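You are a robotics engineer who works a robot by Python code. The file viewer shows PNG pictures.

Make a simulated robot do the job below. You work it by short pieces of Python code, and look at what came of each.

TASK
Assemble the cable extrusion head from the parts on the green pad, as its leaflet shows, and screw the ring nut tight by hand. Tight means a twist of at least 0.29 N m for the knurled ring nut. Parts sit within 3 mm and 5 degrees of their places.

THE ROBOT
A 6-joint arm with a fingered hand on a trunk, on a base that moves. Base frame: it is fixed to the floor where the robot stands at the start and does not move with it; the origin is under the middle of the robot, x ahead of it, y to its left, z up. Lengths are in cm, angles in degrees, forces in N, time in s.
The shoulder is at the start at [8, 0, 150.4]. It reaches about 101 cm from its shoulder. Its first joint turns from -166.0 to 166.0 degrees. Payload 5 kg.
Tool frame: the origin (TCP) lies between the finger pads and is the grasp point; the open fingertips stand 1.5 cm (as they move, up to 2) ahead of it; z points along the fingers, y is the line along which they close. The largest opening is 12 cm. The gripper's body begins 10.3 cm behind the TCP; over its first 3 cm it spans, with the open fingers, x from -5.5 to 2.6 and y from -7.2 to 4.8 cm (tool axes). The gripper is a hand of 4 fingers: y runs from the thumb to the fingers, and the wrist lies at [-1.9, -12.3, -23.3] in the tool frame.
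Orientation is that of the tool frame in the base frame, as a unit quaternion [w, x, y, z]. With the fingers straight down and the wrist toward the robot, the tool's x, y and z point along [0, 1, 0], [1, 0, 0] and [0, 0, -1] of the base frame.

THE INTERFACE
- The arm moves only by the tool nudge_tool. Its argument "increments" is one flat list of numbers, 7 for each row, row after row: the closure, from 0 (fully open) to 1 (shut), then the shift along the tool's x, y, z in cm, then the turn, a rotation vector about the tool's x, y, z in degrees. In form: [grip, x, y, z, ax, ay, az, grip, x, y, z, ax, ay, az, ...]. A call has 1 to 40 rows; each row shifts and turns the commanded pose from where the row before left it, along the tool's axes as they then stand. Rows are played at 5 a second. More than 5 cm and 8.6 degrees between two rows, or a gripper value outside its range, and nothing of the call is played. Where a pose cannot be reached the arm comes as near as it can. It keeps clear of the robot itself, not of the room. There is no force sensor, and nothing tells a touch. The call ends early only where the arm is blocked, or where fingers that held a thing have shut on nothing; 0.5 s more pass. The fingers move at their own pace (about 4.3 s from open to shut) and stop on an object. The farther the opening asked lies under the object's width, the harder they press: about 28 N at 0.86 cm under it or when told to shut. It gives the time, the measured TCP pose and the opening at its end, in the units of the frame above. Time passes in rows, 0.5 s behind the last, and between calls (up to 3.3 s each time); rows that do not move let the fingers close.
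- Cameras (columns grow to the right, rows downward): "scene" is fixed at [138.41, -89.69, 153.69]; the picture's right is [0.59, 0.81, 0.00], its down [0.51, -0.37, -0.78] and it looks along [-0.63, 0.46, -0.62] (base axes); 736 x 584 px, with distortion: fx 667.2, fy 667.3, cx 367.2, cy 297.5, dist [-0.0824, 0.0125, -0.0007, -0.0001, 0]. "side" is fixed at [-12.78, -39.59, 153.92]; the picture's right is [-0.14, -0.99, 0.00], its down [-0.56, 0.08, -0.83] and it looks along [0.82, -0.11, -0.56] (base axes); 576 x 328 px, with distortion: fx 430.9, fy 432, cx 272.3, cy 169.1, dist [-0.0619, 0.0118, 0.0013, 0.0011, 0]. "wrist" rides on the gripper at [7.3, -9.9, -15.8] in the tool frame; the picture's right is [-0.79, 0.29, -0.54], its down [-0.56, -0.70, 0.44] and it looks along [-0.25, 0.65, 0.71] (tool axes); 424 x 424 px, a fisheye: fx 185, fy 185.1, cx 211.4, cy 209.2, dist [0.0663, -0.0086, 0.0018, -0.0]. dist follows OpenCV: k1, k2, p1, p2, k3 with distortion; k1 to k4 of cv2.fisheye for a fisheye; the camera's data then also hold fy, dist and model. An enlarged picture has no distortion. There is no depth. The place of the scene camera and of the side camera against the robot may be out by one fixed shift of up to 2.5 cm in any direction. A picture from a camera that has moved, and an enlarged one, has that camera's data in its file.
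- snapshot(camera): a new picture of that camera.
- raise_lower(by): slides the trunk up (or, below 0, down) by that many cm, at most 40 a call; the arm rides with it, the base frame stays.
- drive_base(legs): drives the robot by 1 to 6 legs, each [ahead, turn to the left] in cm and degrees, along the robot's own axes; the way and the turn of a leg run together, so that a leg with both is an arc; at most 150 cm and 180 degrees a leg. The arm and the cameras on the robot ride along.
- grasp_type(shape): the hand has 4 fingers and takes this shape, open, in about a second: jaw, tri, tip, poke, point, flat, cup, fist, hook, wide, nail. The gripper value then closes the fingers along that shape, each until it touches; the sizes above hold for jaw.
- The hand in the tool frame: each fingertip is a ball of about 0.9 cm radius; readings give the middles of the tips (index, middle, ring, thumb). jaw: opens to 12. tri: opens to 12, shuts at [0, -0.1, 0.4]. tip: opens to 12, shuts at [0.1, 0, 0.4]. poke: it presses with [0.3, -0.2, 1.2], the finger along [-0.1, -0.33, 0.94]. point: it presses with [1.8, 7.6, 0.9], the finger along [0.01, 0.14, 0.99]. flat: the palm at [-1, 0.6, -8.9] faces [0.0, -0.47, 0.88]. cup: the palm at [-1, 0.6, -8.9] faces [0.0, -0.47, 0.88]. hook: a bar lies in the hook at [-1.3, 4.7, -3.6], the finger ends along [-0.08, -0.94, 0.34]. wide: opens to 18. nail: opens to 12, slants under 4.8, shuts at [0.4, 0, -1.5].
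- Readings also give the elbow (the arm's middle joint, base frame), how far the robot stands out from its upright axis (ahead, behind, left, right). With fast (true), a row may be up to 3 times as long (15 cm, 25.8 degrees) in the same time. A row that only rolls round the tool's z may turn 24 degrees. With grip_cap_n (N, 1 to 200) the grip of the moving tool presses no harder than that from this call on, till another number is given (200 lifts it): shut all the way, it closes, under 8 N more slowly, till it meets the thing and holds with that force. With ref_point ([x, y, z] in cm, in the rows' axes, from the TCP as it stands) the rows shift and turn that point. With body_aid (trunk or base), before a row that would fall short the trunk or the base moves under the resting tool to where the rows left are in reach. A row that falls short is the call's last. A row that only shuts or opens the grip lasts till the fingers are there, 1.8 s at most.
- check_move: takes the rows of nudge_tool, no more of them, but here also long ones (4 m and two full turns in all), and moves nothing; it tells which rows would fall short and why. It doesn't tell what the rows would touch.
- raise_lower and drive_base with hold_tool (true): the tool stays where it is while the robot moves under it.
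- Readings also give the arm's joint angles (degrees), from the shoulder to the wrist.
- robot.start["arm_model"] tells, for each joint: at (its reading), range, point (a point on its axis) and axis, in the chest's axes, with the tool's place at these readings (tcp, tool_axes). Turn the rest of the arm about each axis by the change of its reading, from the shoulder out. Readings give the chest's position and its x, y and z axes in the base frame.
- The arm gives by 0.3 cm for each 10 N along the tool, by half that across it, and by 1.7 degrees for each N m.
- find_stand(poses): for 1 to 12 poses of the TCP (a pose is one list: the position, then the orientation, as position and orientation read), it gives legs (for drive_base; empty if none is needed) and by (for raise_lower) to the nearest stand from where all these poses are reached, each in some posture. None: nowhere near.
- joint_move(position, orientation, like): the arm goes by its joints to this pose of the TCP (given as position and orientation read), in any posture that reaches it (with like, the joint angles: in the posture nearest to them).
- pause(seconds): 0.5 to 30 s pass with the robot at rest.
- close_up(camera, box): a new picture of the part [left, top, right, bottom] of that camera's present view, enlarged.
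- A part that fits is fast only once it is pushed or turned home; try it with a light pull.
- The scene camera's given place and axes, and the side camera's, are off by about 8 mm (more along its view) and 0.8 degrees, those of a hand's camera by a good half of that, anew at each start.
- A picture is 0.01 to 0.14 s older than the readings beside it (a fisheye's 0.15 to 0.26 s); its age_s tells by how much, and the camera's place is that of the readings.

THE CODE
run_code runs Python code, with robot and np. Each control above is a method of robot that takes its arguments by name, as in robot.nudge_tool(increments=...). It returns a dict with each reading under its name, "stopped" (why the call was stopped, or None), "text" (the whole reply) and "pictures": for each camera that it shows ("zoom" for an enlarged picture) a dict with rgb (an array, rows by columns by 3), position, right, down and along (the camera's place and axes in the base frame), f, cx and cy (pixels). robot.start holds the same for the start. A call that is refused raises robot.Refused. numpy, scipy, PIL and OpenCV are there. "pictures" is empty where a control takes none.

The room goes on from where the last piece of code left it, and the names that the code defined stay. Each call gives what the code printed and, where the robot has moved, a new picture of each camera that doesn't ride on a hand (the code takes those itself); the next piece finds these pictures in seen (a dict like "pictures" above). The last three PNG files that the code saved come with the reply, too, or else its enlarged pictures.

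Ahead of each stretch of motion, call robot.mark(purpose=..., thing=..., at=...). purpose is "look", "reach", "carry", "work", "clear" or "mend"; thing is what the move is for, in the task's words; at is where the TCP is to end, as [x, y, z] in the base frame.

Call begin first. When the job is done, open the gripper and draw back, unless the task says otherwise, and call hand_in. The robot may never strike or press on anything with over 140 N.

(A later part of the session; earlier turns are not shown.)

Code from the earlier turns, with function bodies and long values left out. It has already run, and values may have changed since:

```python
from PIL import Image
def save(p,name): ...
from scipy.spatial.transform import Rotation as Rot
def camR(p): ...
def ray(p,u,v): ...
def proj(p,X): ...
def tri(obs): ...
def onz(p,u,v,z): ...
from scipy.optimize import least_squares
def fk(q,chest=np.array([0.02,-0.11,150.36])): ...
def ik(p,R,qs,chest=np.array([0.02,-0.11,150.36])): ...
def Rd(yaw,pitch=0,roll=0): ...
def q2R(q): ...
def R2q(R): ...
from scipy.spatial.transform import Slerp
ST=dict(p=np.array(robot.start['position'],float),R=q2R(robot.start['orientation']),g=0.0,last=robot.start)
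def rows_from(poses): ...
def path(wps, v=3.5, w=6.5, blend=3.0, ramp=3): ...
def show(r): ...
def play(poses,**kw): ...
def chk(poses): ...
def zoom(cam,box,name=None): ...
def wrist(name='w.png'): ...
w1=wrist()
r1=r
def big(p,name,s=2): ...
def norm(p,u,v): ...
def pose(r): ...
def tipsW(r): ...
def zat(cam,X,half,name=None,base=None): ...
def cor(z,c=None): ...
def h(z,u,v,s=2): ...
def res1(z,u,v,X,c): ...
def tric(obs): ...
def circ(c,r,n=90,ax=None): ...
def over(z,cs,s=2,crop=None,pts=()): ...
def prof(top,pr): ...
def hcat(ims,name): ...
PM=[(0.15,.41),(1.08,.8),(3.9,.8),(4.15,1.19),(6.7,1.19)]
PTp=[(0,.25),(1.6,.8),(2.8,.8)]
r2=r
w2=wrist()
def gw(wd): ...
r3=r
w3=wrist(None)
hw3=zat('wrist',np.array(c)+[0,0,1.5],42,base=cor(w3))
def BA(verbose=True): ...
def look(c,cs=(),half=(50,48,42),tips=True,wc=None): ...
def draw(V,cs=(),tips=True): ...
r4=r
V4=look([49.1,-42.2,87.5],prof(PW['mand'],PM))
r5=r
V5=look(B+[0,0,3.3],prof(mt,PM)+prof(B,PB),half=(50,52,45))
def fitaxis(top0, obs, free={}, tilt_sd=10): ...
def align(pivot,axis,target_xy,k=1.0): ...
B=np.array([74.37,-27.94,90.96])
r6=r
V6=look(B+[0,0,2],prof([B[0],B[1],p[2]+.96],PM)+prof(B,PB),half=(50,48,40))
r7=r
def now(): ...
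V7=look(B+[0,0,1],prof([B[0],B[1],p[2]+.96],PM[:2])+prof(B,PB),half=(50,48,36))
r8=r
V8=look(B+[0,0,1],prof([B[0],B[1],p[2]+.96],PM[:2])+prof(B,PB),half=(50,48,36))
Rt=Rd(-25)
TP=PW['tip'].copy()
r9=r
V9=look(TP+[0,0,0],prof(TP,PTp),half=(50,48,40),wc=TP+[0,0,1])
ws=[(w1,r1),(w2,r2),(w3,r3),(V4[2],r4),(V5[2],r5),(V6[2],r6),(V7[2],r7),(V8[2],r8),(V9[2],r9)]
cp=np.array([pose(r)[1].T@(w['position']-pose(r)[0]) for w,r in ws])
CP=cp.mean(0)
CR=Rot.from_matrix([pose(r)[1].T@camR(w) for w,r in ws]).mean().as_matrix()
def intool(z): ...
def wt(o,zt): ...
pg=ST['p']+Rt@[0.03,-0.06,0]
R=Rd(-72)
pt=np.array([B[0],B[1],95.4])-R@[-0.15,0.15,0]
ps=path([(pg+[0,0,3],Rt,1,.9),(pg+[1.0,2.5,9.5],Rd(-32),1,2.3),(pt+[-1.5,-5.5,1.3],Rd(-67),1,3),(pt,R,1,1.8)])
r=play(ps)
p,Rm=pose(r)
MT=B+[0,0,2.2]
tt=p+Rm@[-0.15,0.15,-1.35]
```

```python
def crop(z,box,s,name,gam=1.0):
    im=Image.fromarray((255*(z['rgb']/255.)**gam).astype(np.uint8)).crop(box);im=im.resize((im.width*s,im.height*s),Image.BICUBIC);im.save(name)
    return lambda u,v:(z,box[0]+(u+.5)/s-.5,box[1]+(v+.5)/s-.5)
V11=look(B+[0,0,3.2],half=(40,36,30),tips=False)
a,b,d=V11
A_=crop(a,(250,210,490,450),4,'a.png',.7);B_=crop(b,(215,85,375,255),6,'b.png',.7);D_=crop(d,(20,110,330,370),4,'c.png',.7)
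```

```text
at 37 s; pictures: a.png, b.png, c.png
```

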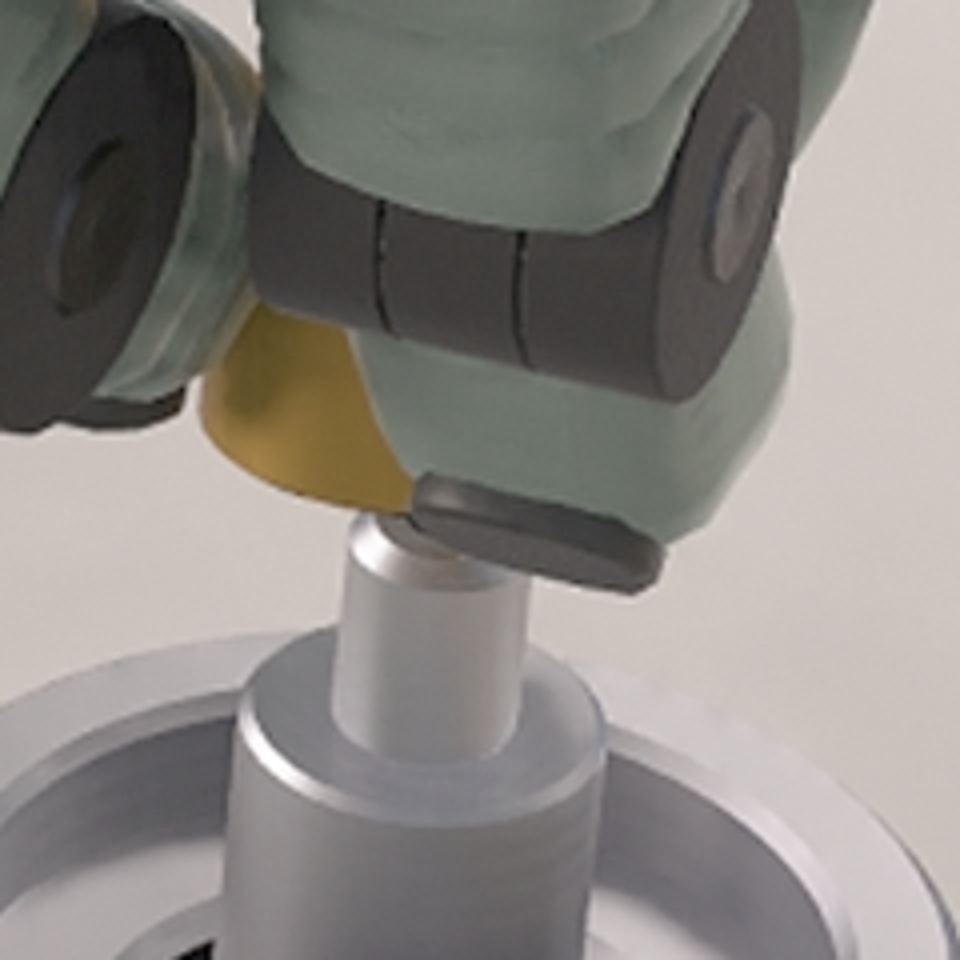

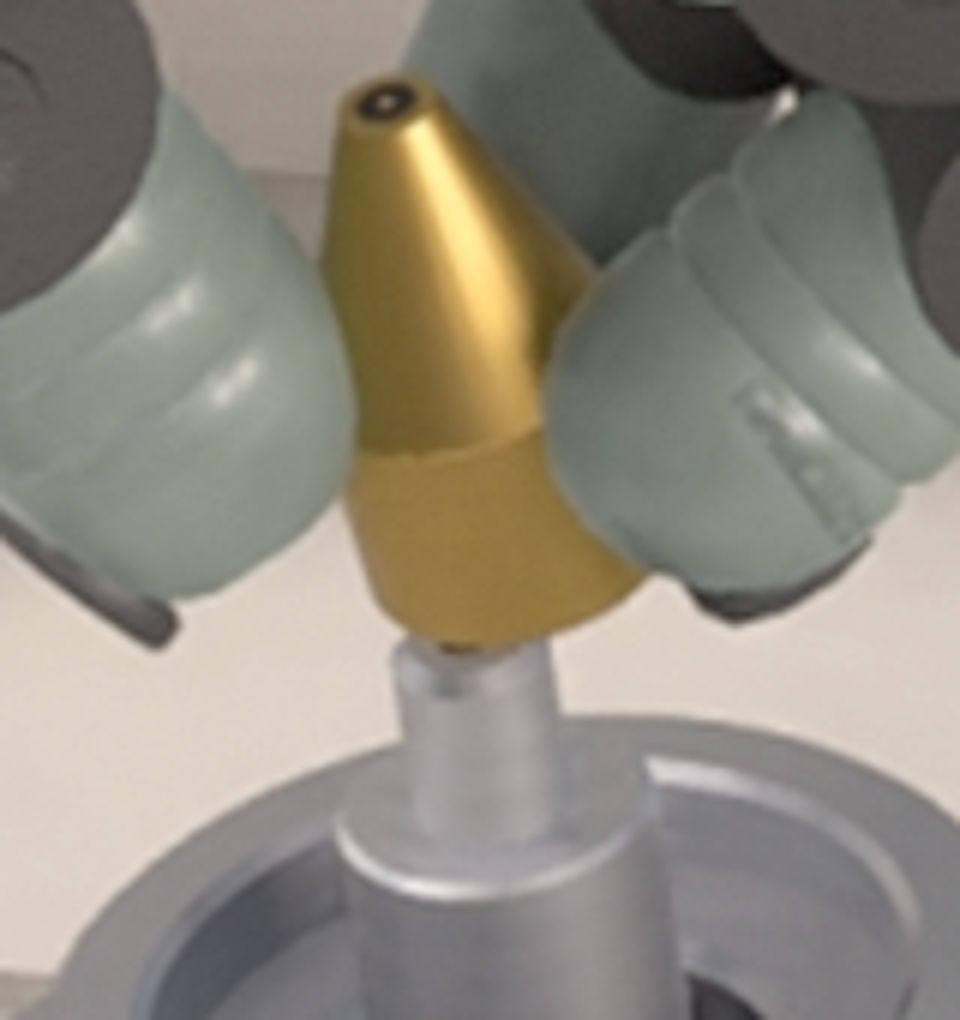

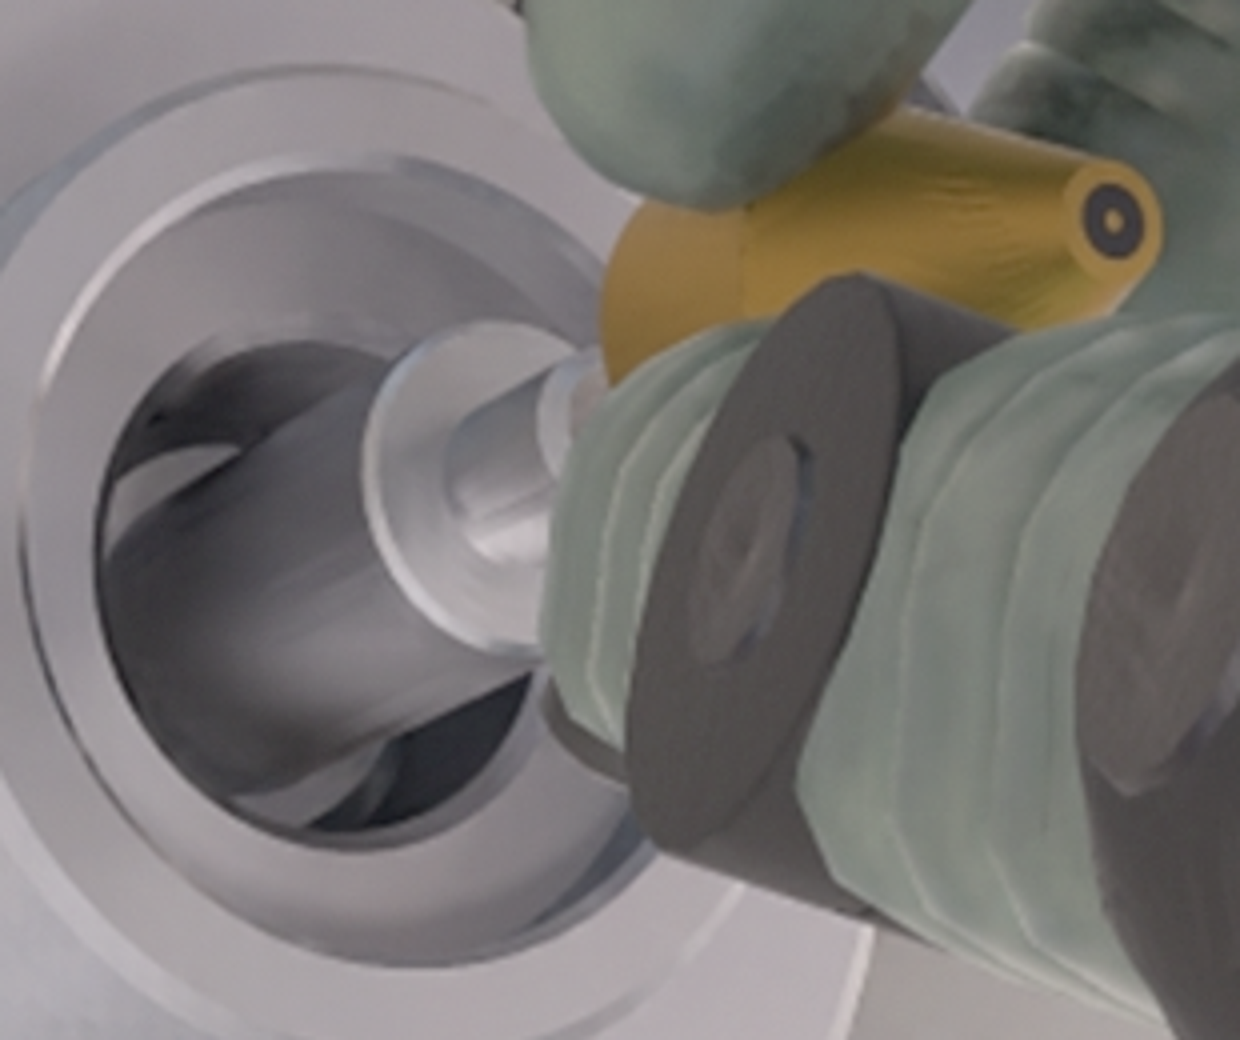

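```python
ob=[('sil',o,0,'rs') for o in [A_(345,570),A_(333,700),A_(532,590),A_(519,710),B_(393,680),B_(404,740),B_(550,650),B_(560,715)]]
ob+=[('sil',o,0,'r') for o in [A_(235,730),A_(220,890),A_(606,750),A_(587,930),B_(686,960)]]
ob+=[('cir',o,1.05,'r') for o in [A_(420,828),A_(300,797),B_(480,902)]]
MT,_=fitaxis(MT,ob,dict(rs=(.41,.05),r=(.8,.05)),tilt_sd=.5)
def wfix(top,obs):
    # shift of the wrist camera that puts known edges (kind, pick, d, r) where they belong
    z=obs[0][1][0];a=np.array([0,0,1.])
    def f(x):
        r=[]
        for kind,(z,u,v),d,rad in obs:
            o,e=ray(cor(z),u,v);o=o+x
            if kind=='sil': n=np.cross(a,e);n/=np.linalg.norm(n);r.append((abs((top-o)@n)-rad)/.02)
            else:
                c=top-a*d;X=o+e*((c-o)@a)/(e@a);r.append((np.linalg.norm(X-c)-rad)/.02)
        return np.r_[r,x/.12]
    s=least_squares(f,np.zeros(3));z['fix']=s.x;print('fix',s.x,s.fun.round(1))
wfix(MT,[('cir',D_(*o),1.05,.8) for o in [(361,480),(385,380),(400,590),(500,660)]]+[('sil',D_(*o),0,.8) for o in [(300,418),(450,708)]]+[('sil',D_(520,386),0,.41)])
ob=[('pt',B_(388,104),0,0),('pt',D_(1113,220),0,0)]
ob+=[('cir',o,2.8,.79) for o in [A_(199,410),A_(240,468),A_(300,496),A_(400,515),B_(385,610),B_(470,647),B_(560,633),B_(640,578),D_(601,310),D_(640,207),D_(611,380)]]
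ob+=[('cir',o,1.6,.8) for o in [B_(430,459),B_(520,437),D_(744,270)]]+[('sil',B_(357,540),0,.8)]
tt,ta=fitaxis(tt,ob)
print('bottom',tt-2.8*ta,'spigot',MT, 'axis in tool',np.degrees(Rm.T@ta))
draw(V11,[(tt-d_*ta,r_,ta) for d_,r_ in PTp]+prof(MT,PM[:2]),False)
```

```text
top [ 74.35 -27.92  93.14] lean deg [-0.02  0.15] {'rs': np.float64(0.4), 'r': np.float64(0.8)} sd [0.02 0.01 0.02] [0.44 0.41] 
 res [ 0.1 -0.1  0.4  0.3 -0.2 -0.3 -0.3 -0.3  0.1 -0.1 -0.3 -0.1  0.5 -0.4  0.2  0.3 -0.2  0.1 -0.   0.3 -0.   0.  -0. ]
fix [-0.11 -0.09  0.1 ] [ 0.   0.4 -0.1  0.3 -0.5 -0.9 -0.4 -0.9 -0.7  0.9]
top [ 74.09 -28.05  96.54] lean deg [-4.14  5.1 ] {} sd [0.02 0.02 0.01] [0.68 0.64] 
 res [ 0.2 -2.1 -0.2 -0.6  1.5 -1.1 -0.5 -0.   0.2  0.8  0.4  1.3  0.8 -1.  -0.2  1.  -1.2  0.5 -0.4 -1.1 -0.1 -0.4  0.5 -0.1 -0.1 -0.1]
bottom [ 74.29 -28.29  93.76] spigot [ 74.35 -27.92  93.14] axis in tool [ -2.35  -5.99 -56.93]
at 37 s; pictures: a.png, b.png, c.png
```

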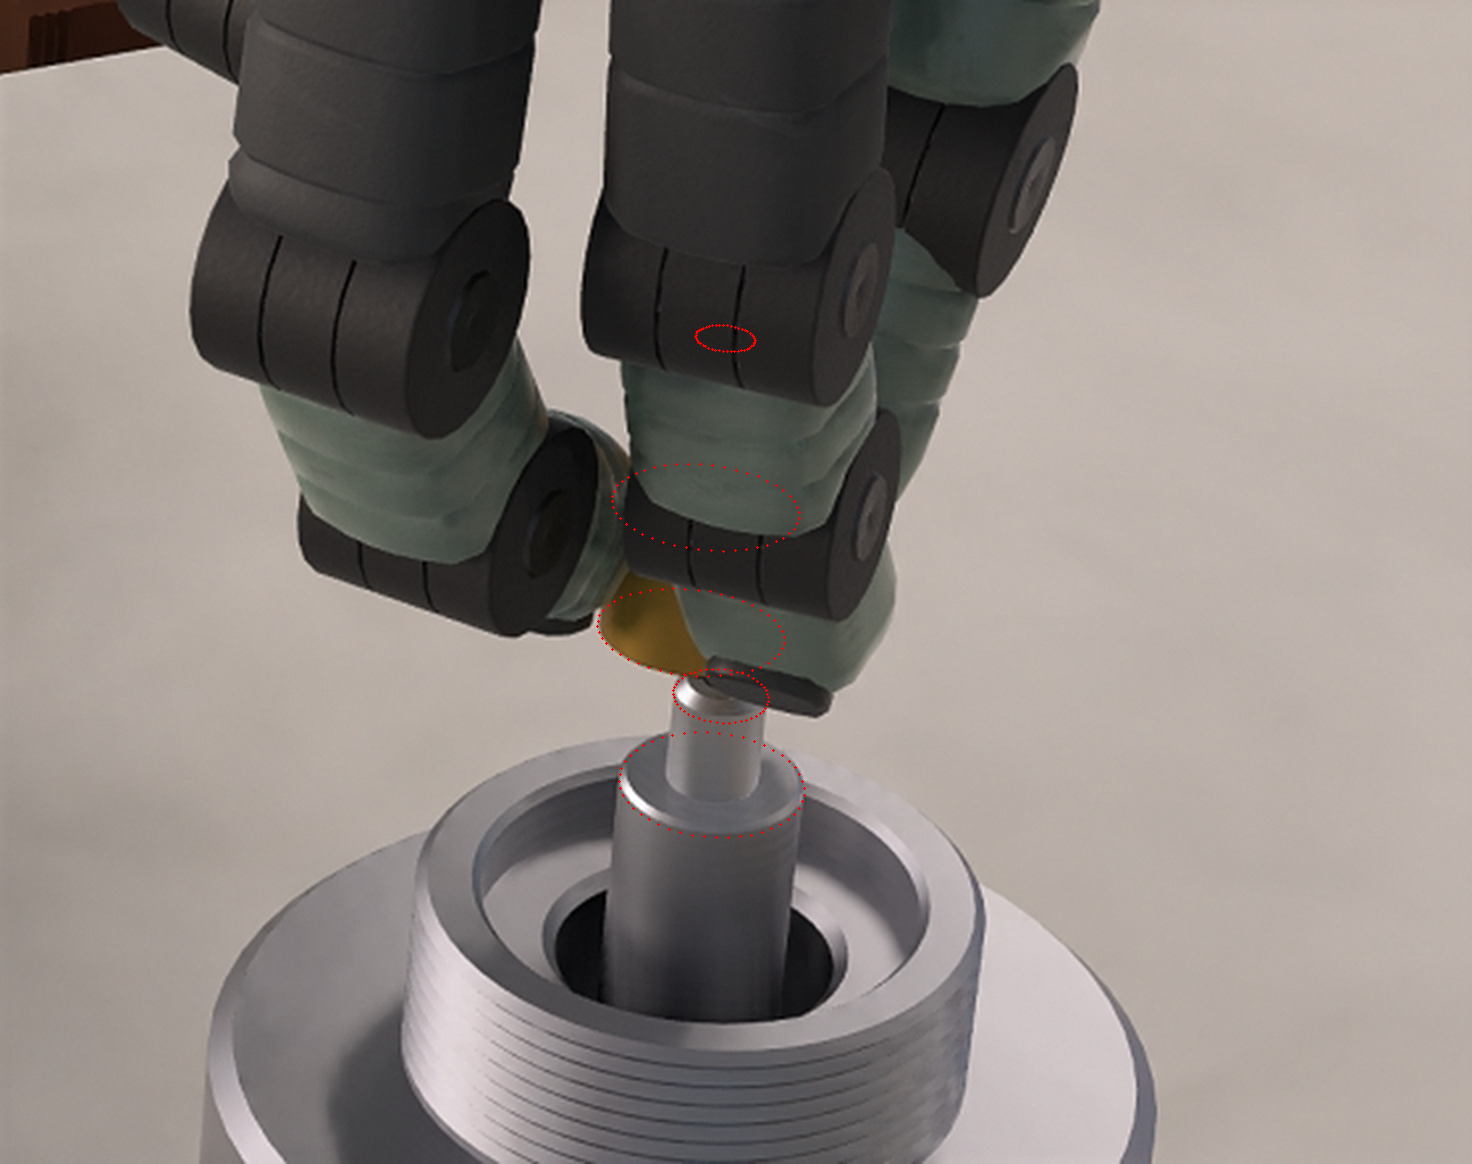

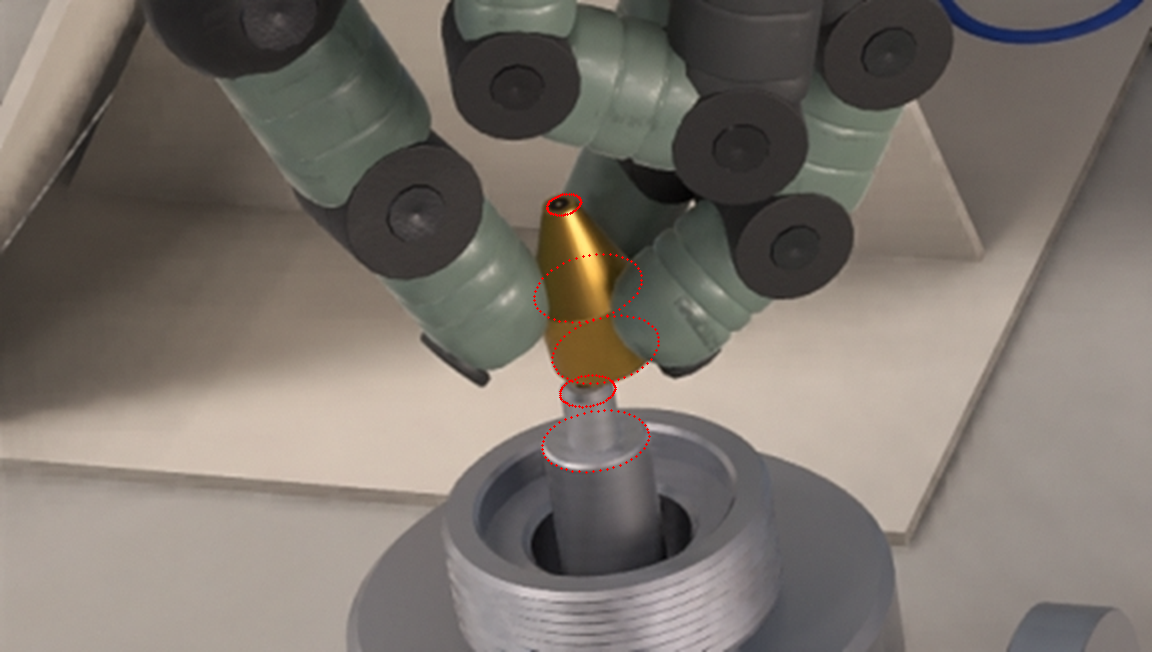

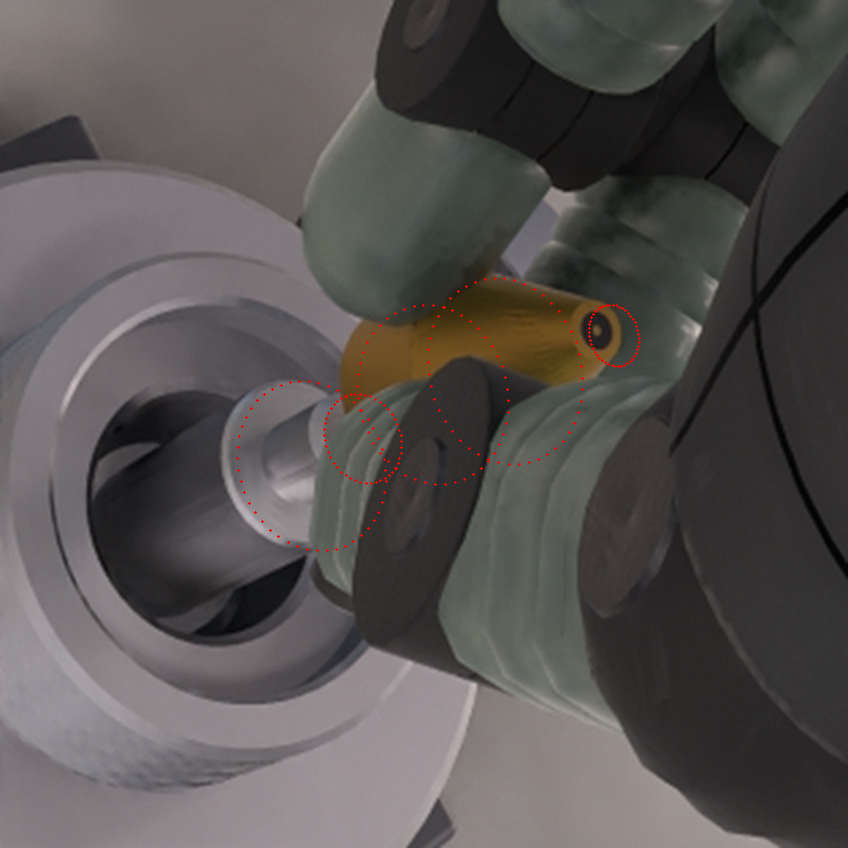

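```python
tb=tt-2.8*ta
pn,Rn=align(tb,ta,MT);pn[2]-=0.3
r=play(path([(pn,Rn,1,.25)],w=2.5,ramp=1.5));r12=r
V12=look(B+[0,0,3.2],half=(40,36,30),tips=False)
a,b,d=V12
A_=crop(a,(250,210,490,450),4,'a.png',.7);B_=crop(b,(215,85,375,255),6,'b.png',.7);D_=crop(d,(20,110,330,370),4,'c.png',.7)
```

```text
t 38.1 pos [74.64, -27.62, 95.07] err [-0.   -0.09 -0.05] rot err [-0.25 -0.1  -0.2 ] w 0.42 stopped None
  q [16.5, 47.0, 0.0, 65.0, -26.5, -94.2, 48.3] tips [[1.14, 0.96, 0.45], [-1.05, 1.16, 0.51], [-3.31, -0.45, -7.86], [0.14, -1.31, 0.34]] chest [0.02, -0.02, 135.31]
at 38 s; pictures: scene, side, a.png, b.png, c.png
```

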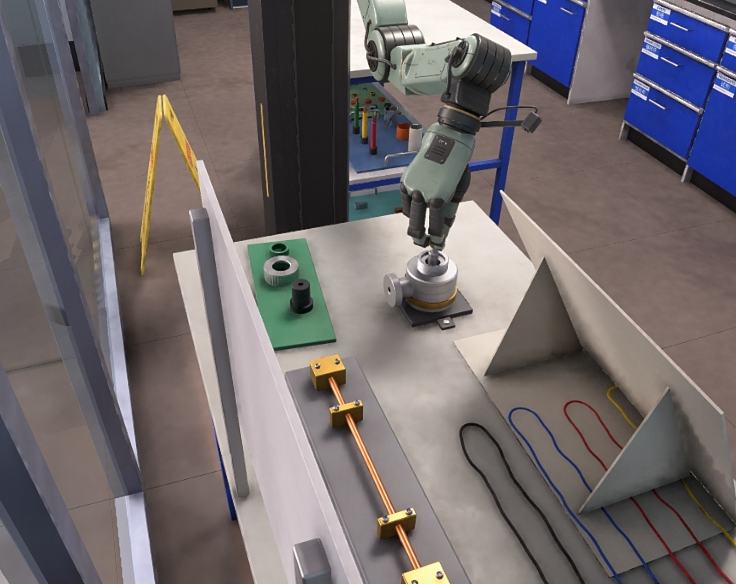

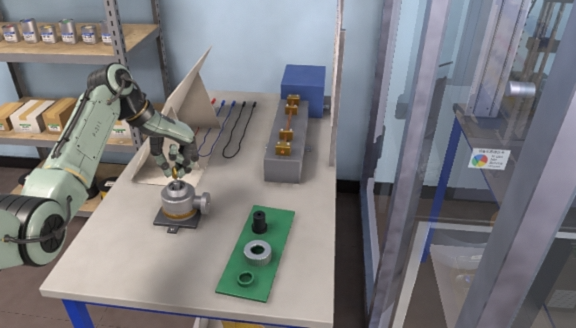

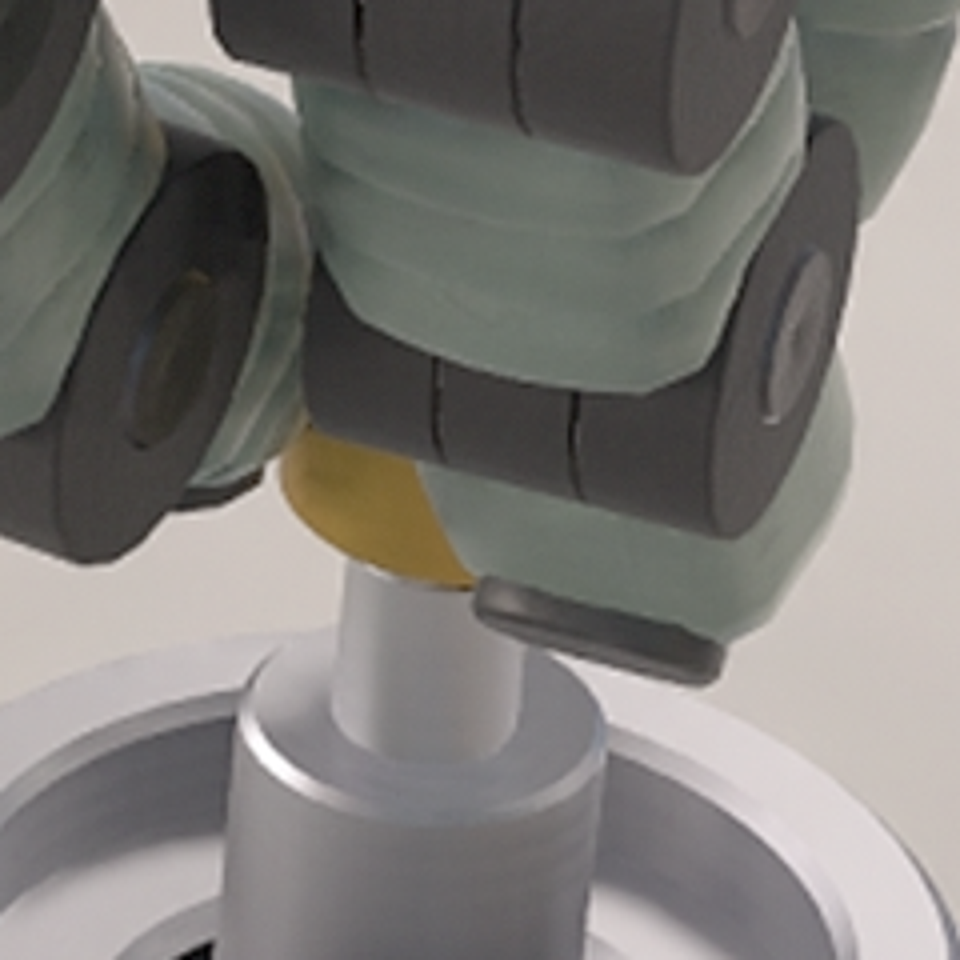

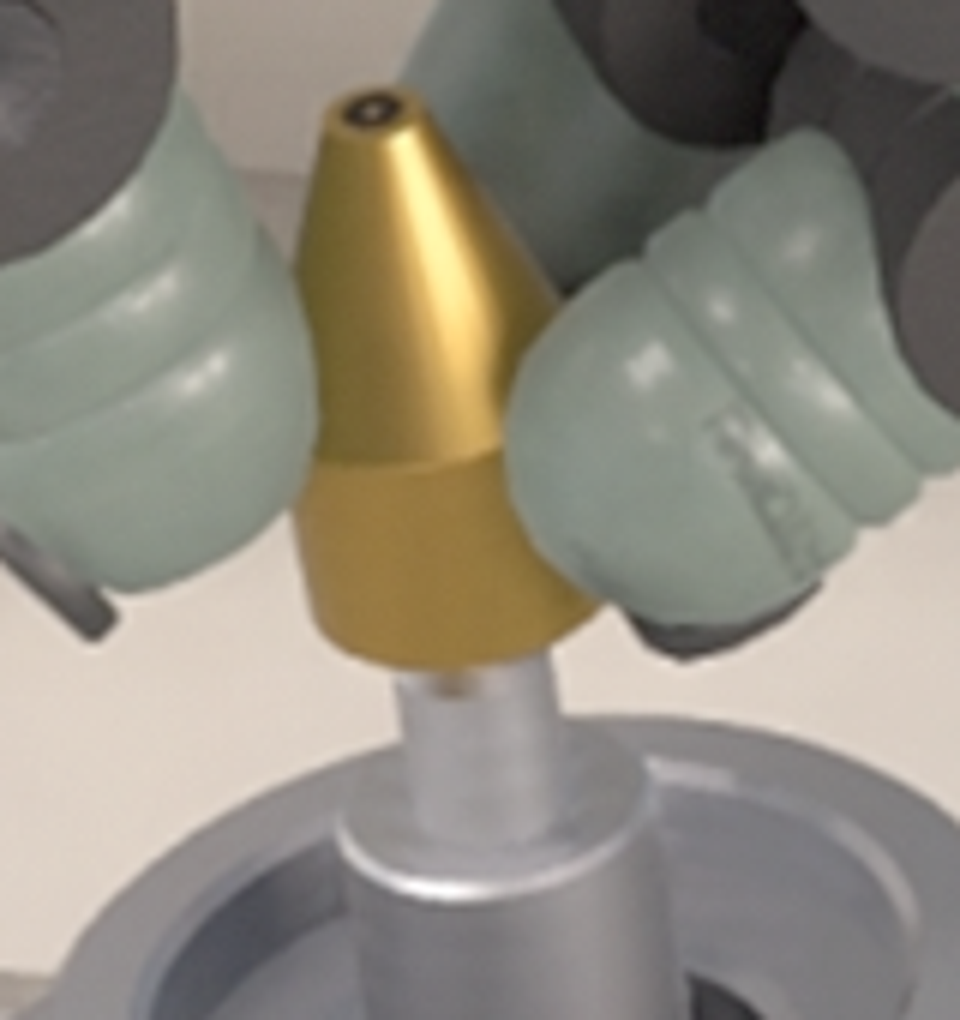

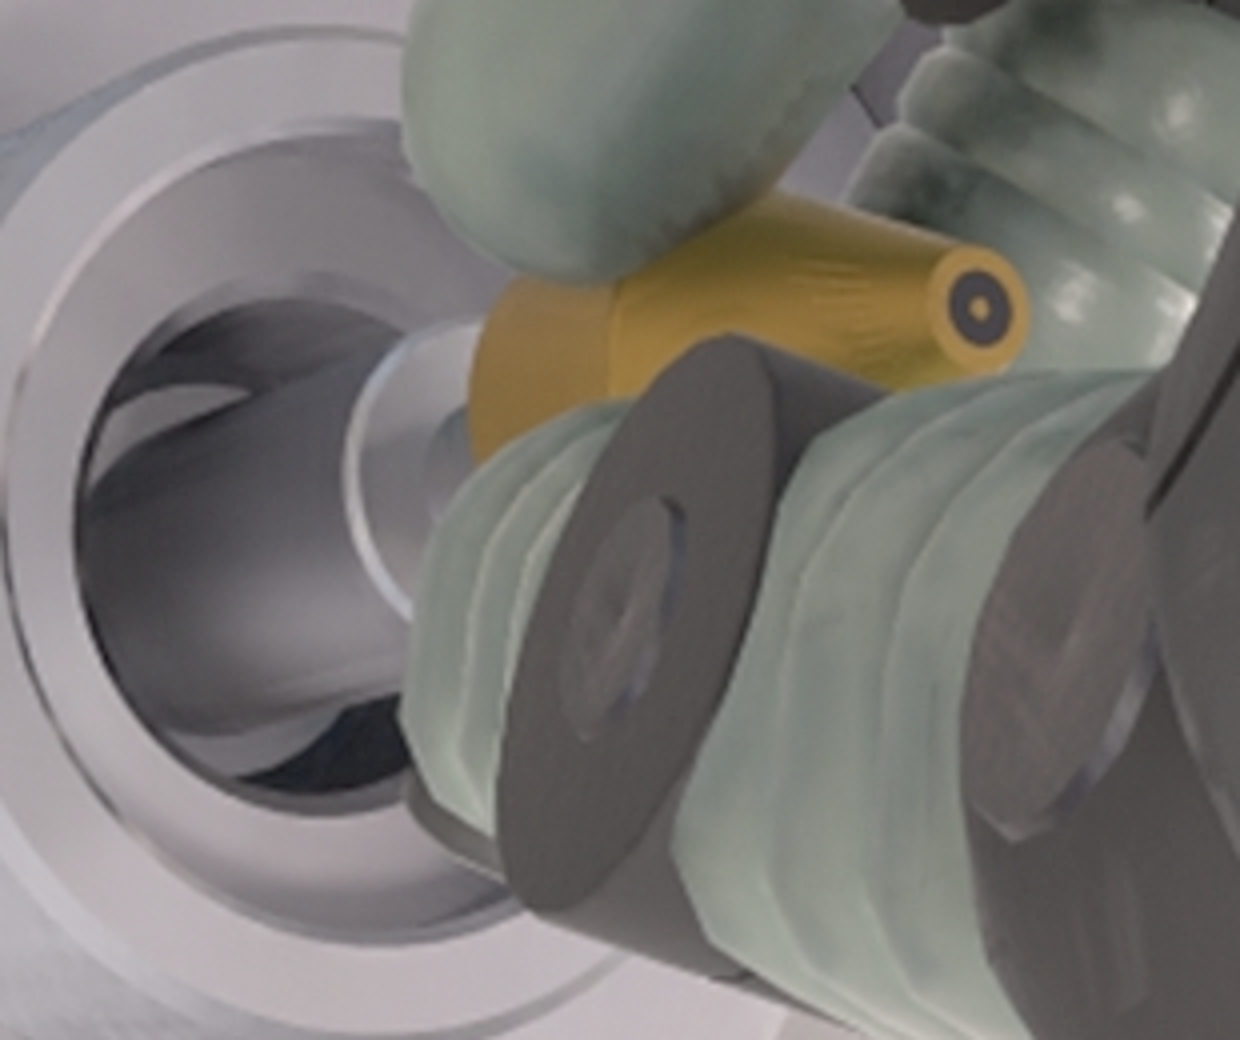

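```python
wfix(MT,[('cir',D_(*o),1.05,.8) for o in [(341,470),(365,378),(380,590)]]+[('sil',D_(*o),0,.8) for o in [(250,394),(370,697)]]+[('cir',D_(*o),2.95,1.23) for o in [(76,530),(310,792)]])
ob=[('pt',B_(372,111),0,0),('pt',D_(980,309),0,0)]
ob+=[('cir',o,2.8,.79) for o in [A_(279,475),A_(320,538),A_(380,570),A_(465,591),B_(322,632),B_(420,672),B_(510,660),B_(600,610),D_(469,390),D_(515,282),D_(477,455)]]
ob+=[('cir',o,1.6,.8) for o in [B_(380,470),B_(480,452),D_(608,340)]]+[('sil',B_(300,560),0,.8)]
tt,ta=fitaxis(tt,ob)
print('bottom',tt-2.8*ta,'spigot',MT)
t2,a2=fitaxis(tt,[o for o in ob if o[1][0]['cam']!='wrist']);print(t2-2.8*a2)
```

```text
fix [-0.06 -0.12  0.12] [ 0.   0.1  0.  -1.1  0.4  0.5 -1.4 -0.5 -1.   1. ]
top [ 74.47 -27.86  96.23] lean deg [-0.17  1.96] {} sd [0.02 0.02 0.01] [0.72 0.62] 
 res [-0.6 -0.6 -1.   1.4  0.1 -0.5 -0.1  0.2  0.4  1.2  0.2  0.6  0.4  0.   0.4 -0.7  0.6 -0.6 -1.3 -0.5 -0.1 -0.   0.2  0.2  0.1 -0.2]
bottom [ 74.48 -27.96  93.43] spigot [ 74.35 -27.92  93.14]
top [ 74.56 -27.84  96.21] lean deg [1.75 2.5 ] {} sd [0.04 0.03 0.02] [1.25 0.79] 
 res [-0.1  0.1 -0.1 -0.3 -0.1 -0.2  0.1 -0.2  0.6  0.5  0.   0.  -0.4 -0.3  0.2  0.3  0.   0.  -0. ]
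[ 74.47 -27.96  93.41]
at 38 s; pictures: none, as the robot has not moved
```

```python
tb=tt-2.8*ta
pn,Rn=align(tb,(ta*2+a2)/3,MT,.9)
ps=[(ST['p']*.4+pn*.6-[0,0,.04],Slerp([0,1],Rot.from_matrix([ST['R'],Rn]))(.6).as_matrix(),1),(pn-[0,0,.12],Rn,1)]+[(pn-[0,0,z],Rn,1) for z in(.27,.42,.57,.72)]
r=play(ps);r13=r
V13=look(B+[0,0,3.2],half=(40,36,30),tips=False)
a,b,d=V13
A_=crop(a,(250,210,490,450),4,'a.png',.7);B_=crop(b,(215,85,375,255),6,'b.png',.7);D_=crop(d,(20,110,330,370),4,'c.png',.7)
```

```text
t 39.4 pos [74.63, -27.63, 94.44] err [ 0.13 -0.09  0.02] rot err [ 0.11 -0.19 -0.13] w 0.42 stopped None
  q [17.3, 46.9, 0.0, 64.5, -24.2, -94.0, 48.5] tips [[1.14, 0.96, 0.45], [-1.05, 1.16, 0.51], [-3.31, -0.45, -7.86], [0.14, -1.31, 0.34]] chest [0.04, -0.03, 135.31]
at 39 s; pictures: scene, side, a.png, b.png, c.png
```

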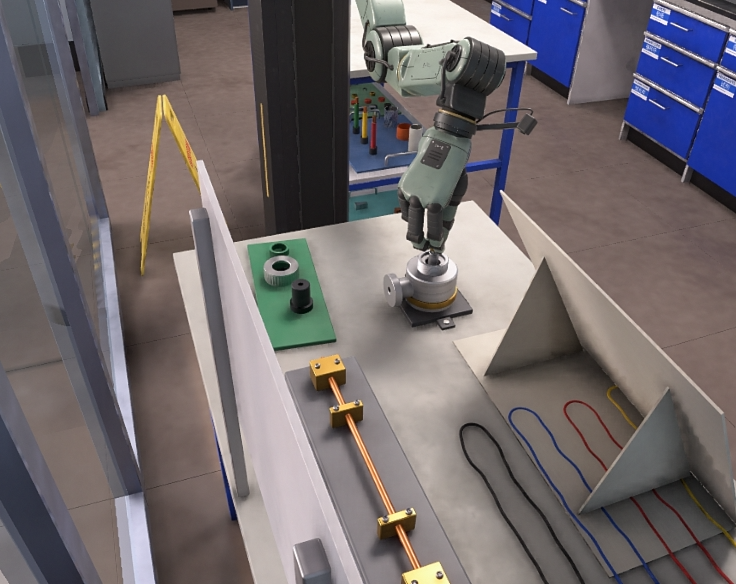

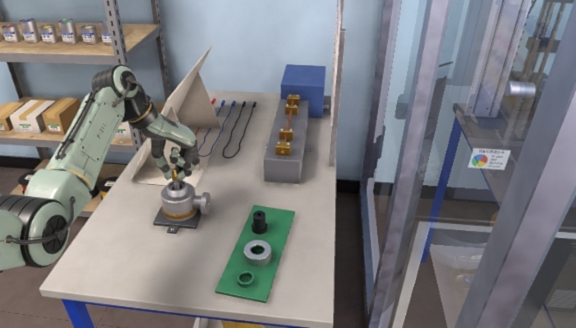

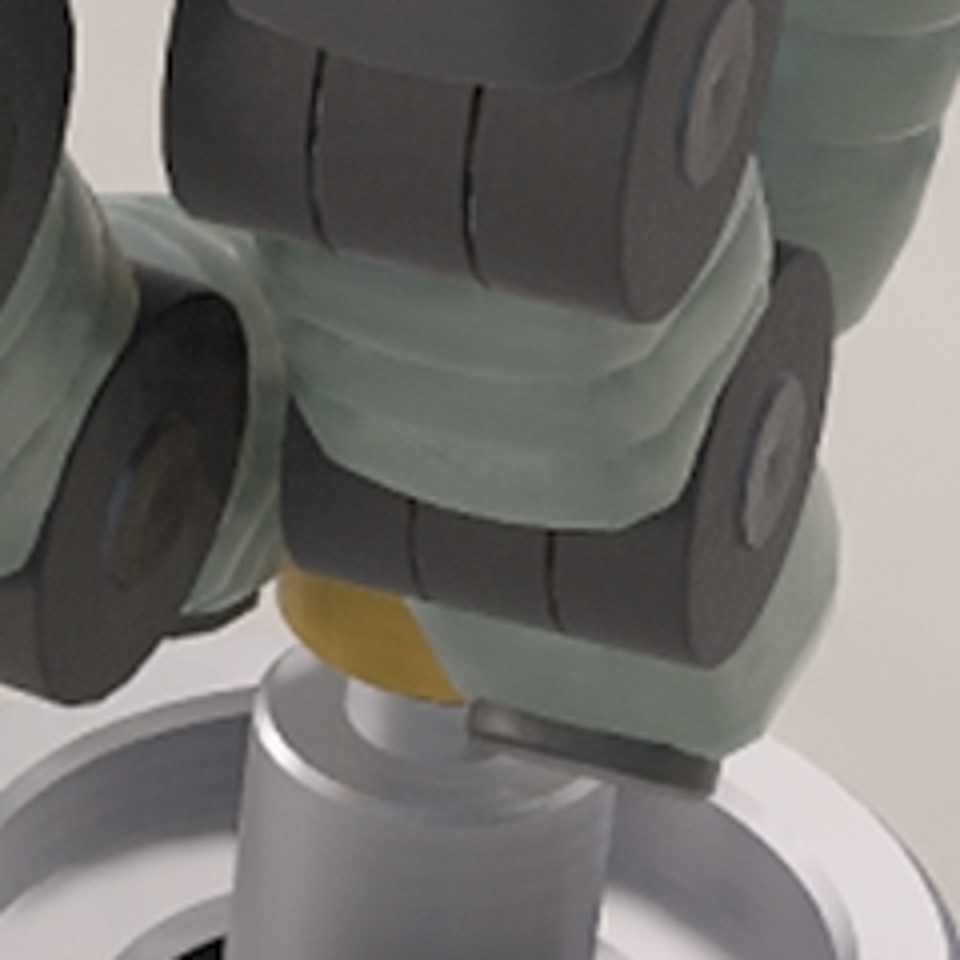

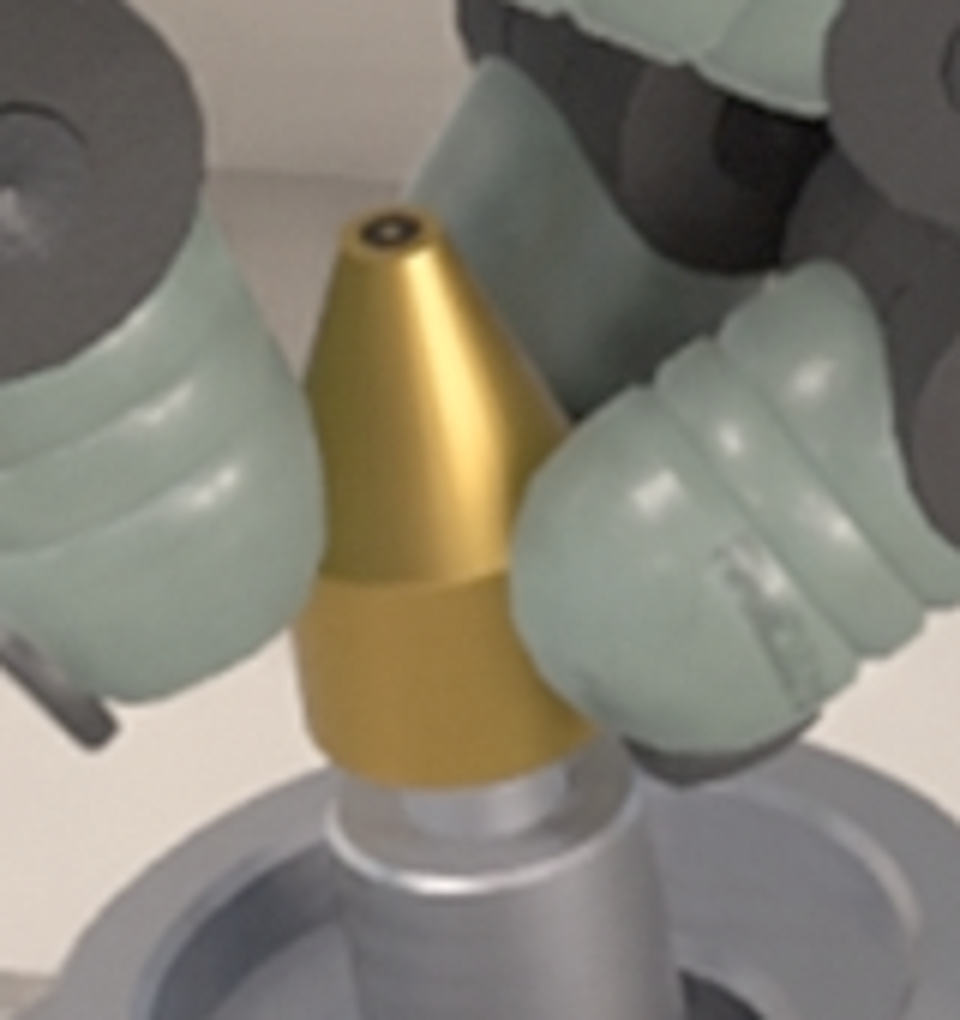

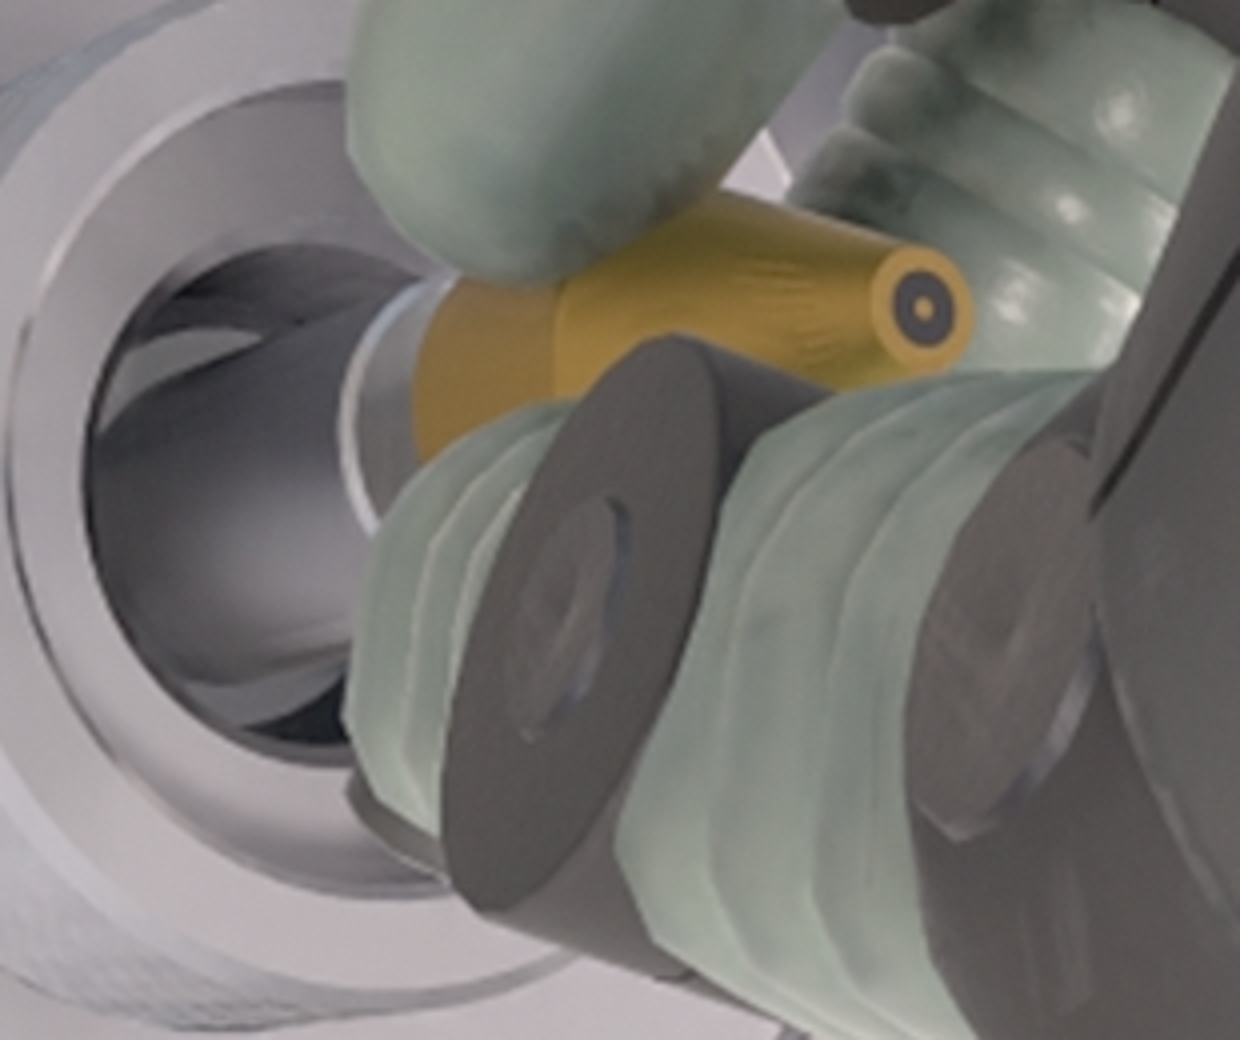

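```python
pn=ST['p']+[-0.04,-0.06,0]
robot.mark(purpose='work',thing='brass tip',at=[round(float(x),1) for x in pn-[0,0,.95]])
r=play([(pn-[0,0,z],Rn,1) for z in(.15,.35,.55,.72,.85,.95)]);r14=r
V14=look(B+[0,0,3.2],half=(40,36,30),tips=False)
a,b,d=V14
A_=crop(a,(250,210,490,450),4,'a.png',.7);B_=crop(b,(215,85,375,255),6,'b.png',.7);D_=crop(d,(20,110,330,370),4,'c.png',.7)
```

```text
t 40.9 pos [74.38, -27.62, 93.66] err [-0.08 -0.02  0.19] rot err [-0.02 -0.1  -0.13] w 0.49 stopped None
  q [17.3, 46.4, 0.0, 64.3, -24.2, -93.1, 48.8] tips [[1.14, 0.96, 0.45], [-1.21, 1.14, 0.45], [-3.31, -0.45, -7.86], [0.0, -1.32, 0.28]] chest [-0.05, 0.0, 135.32]
at 41 s; pictures: scene, side, a.png, b.png, c.png
```

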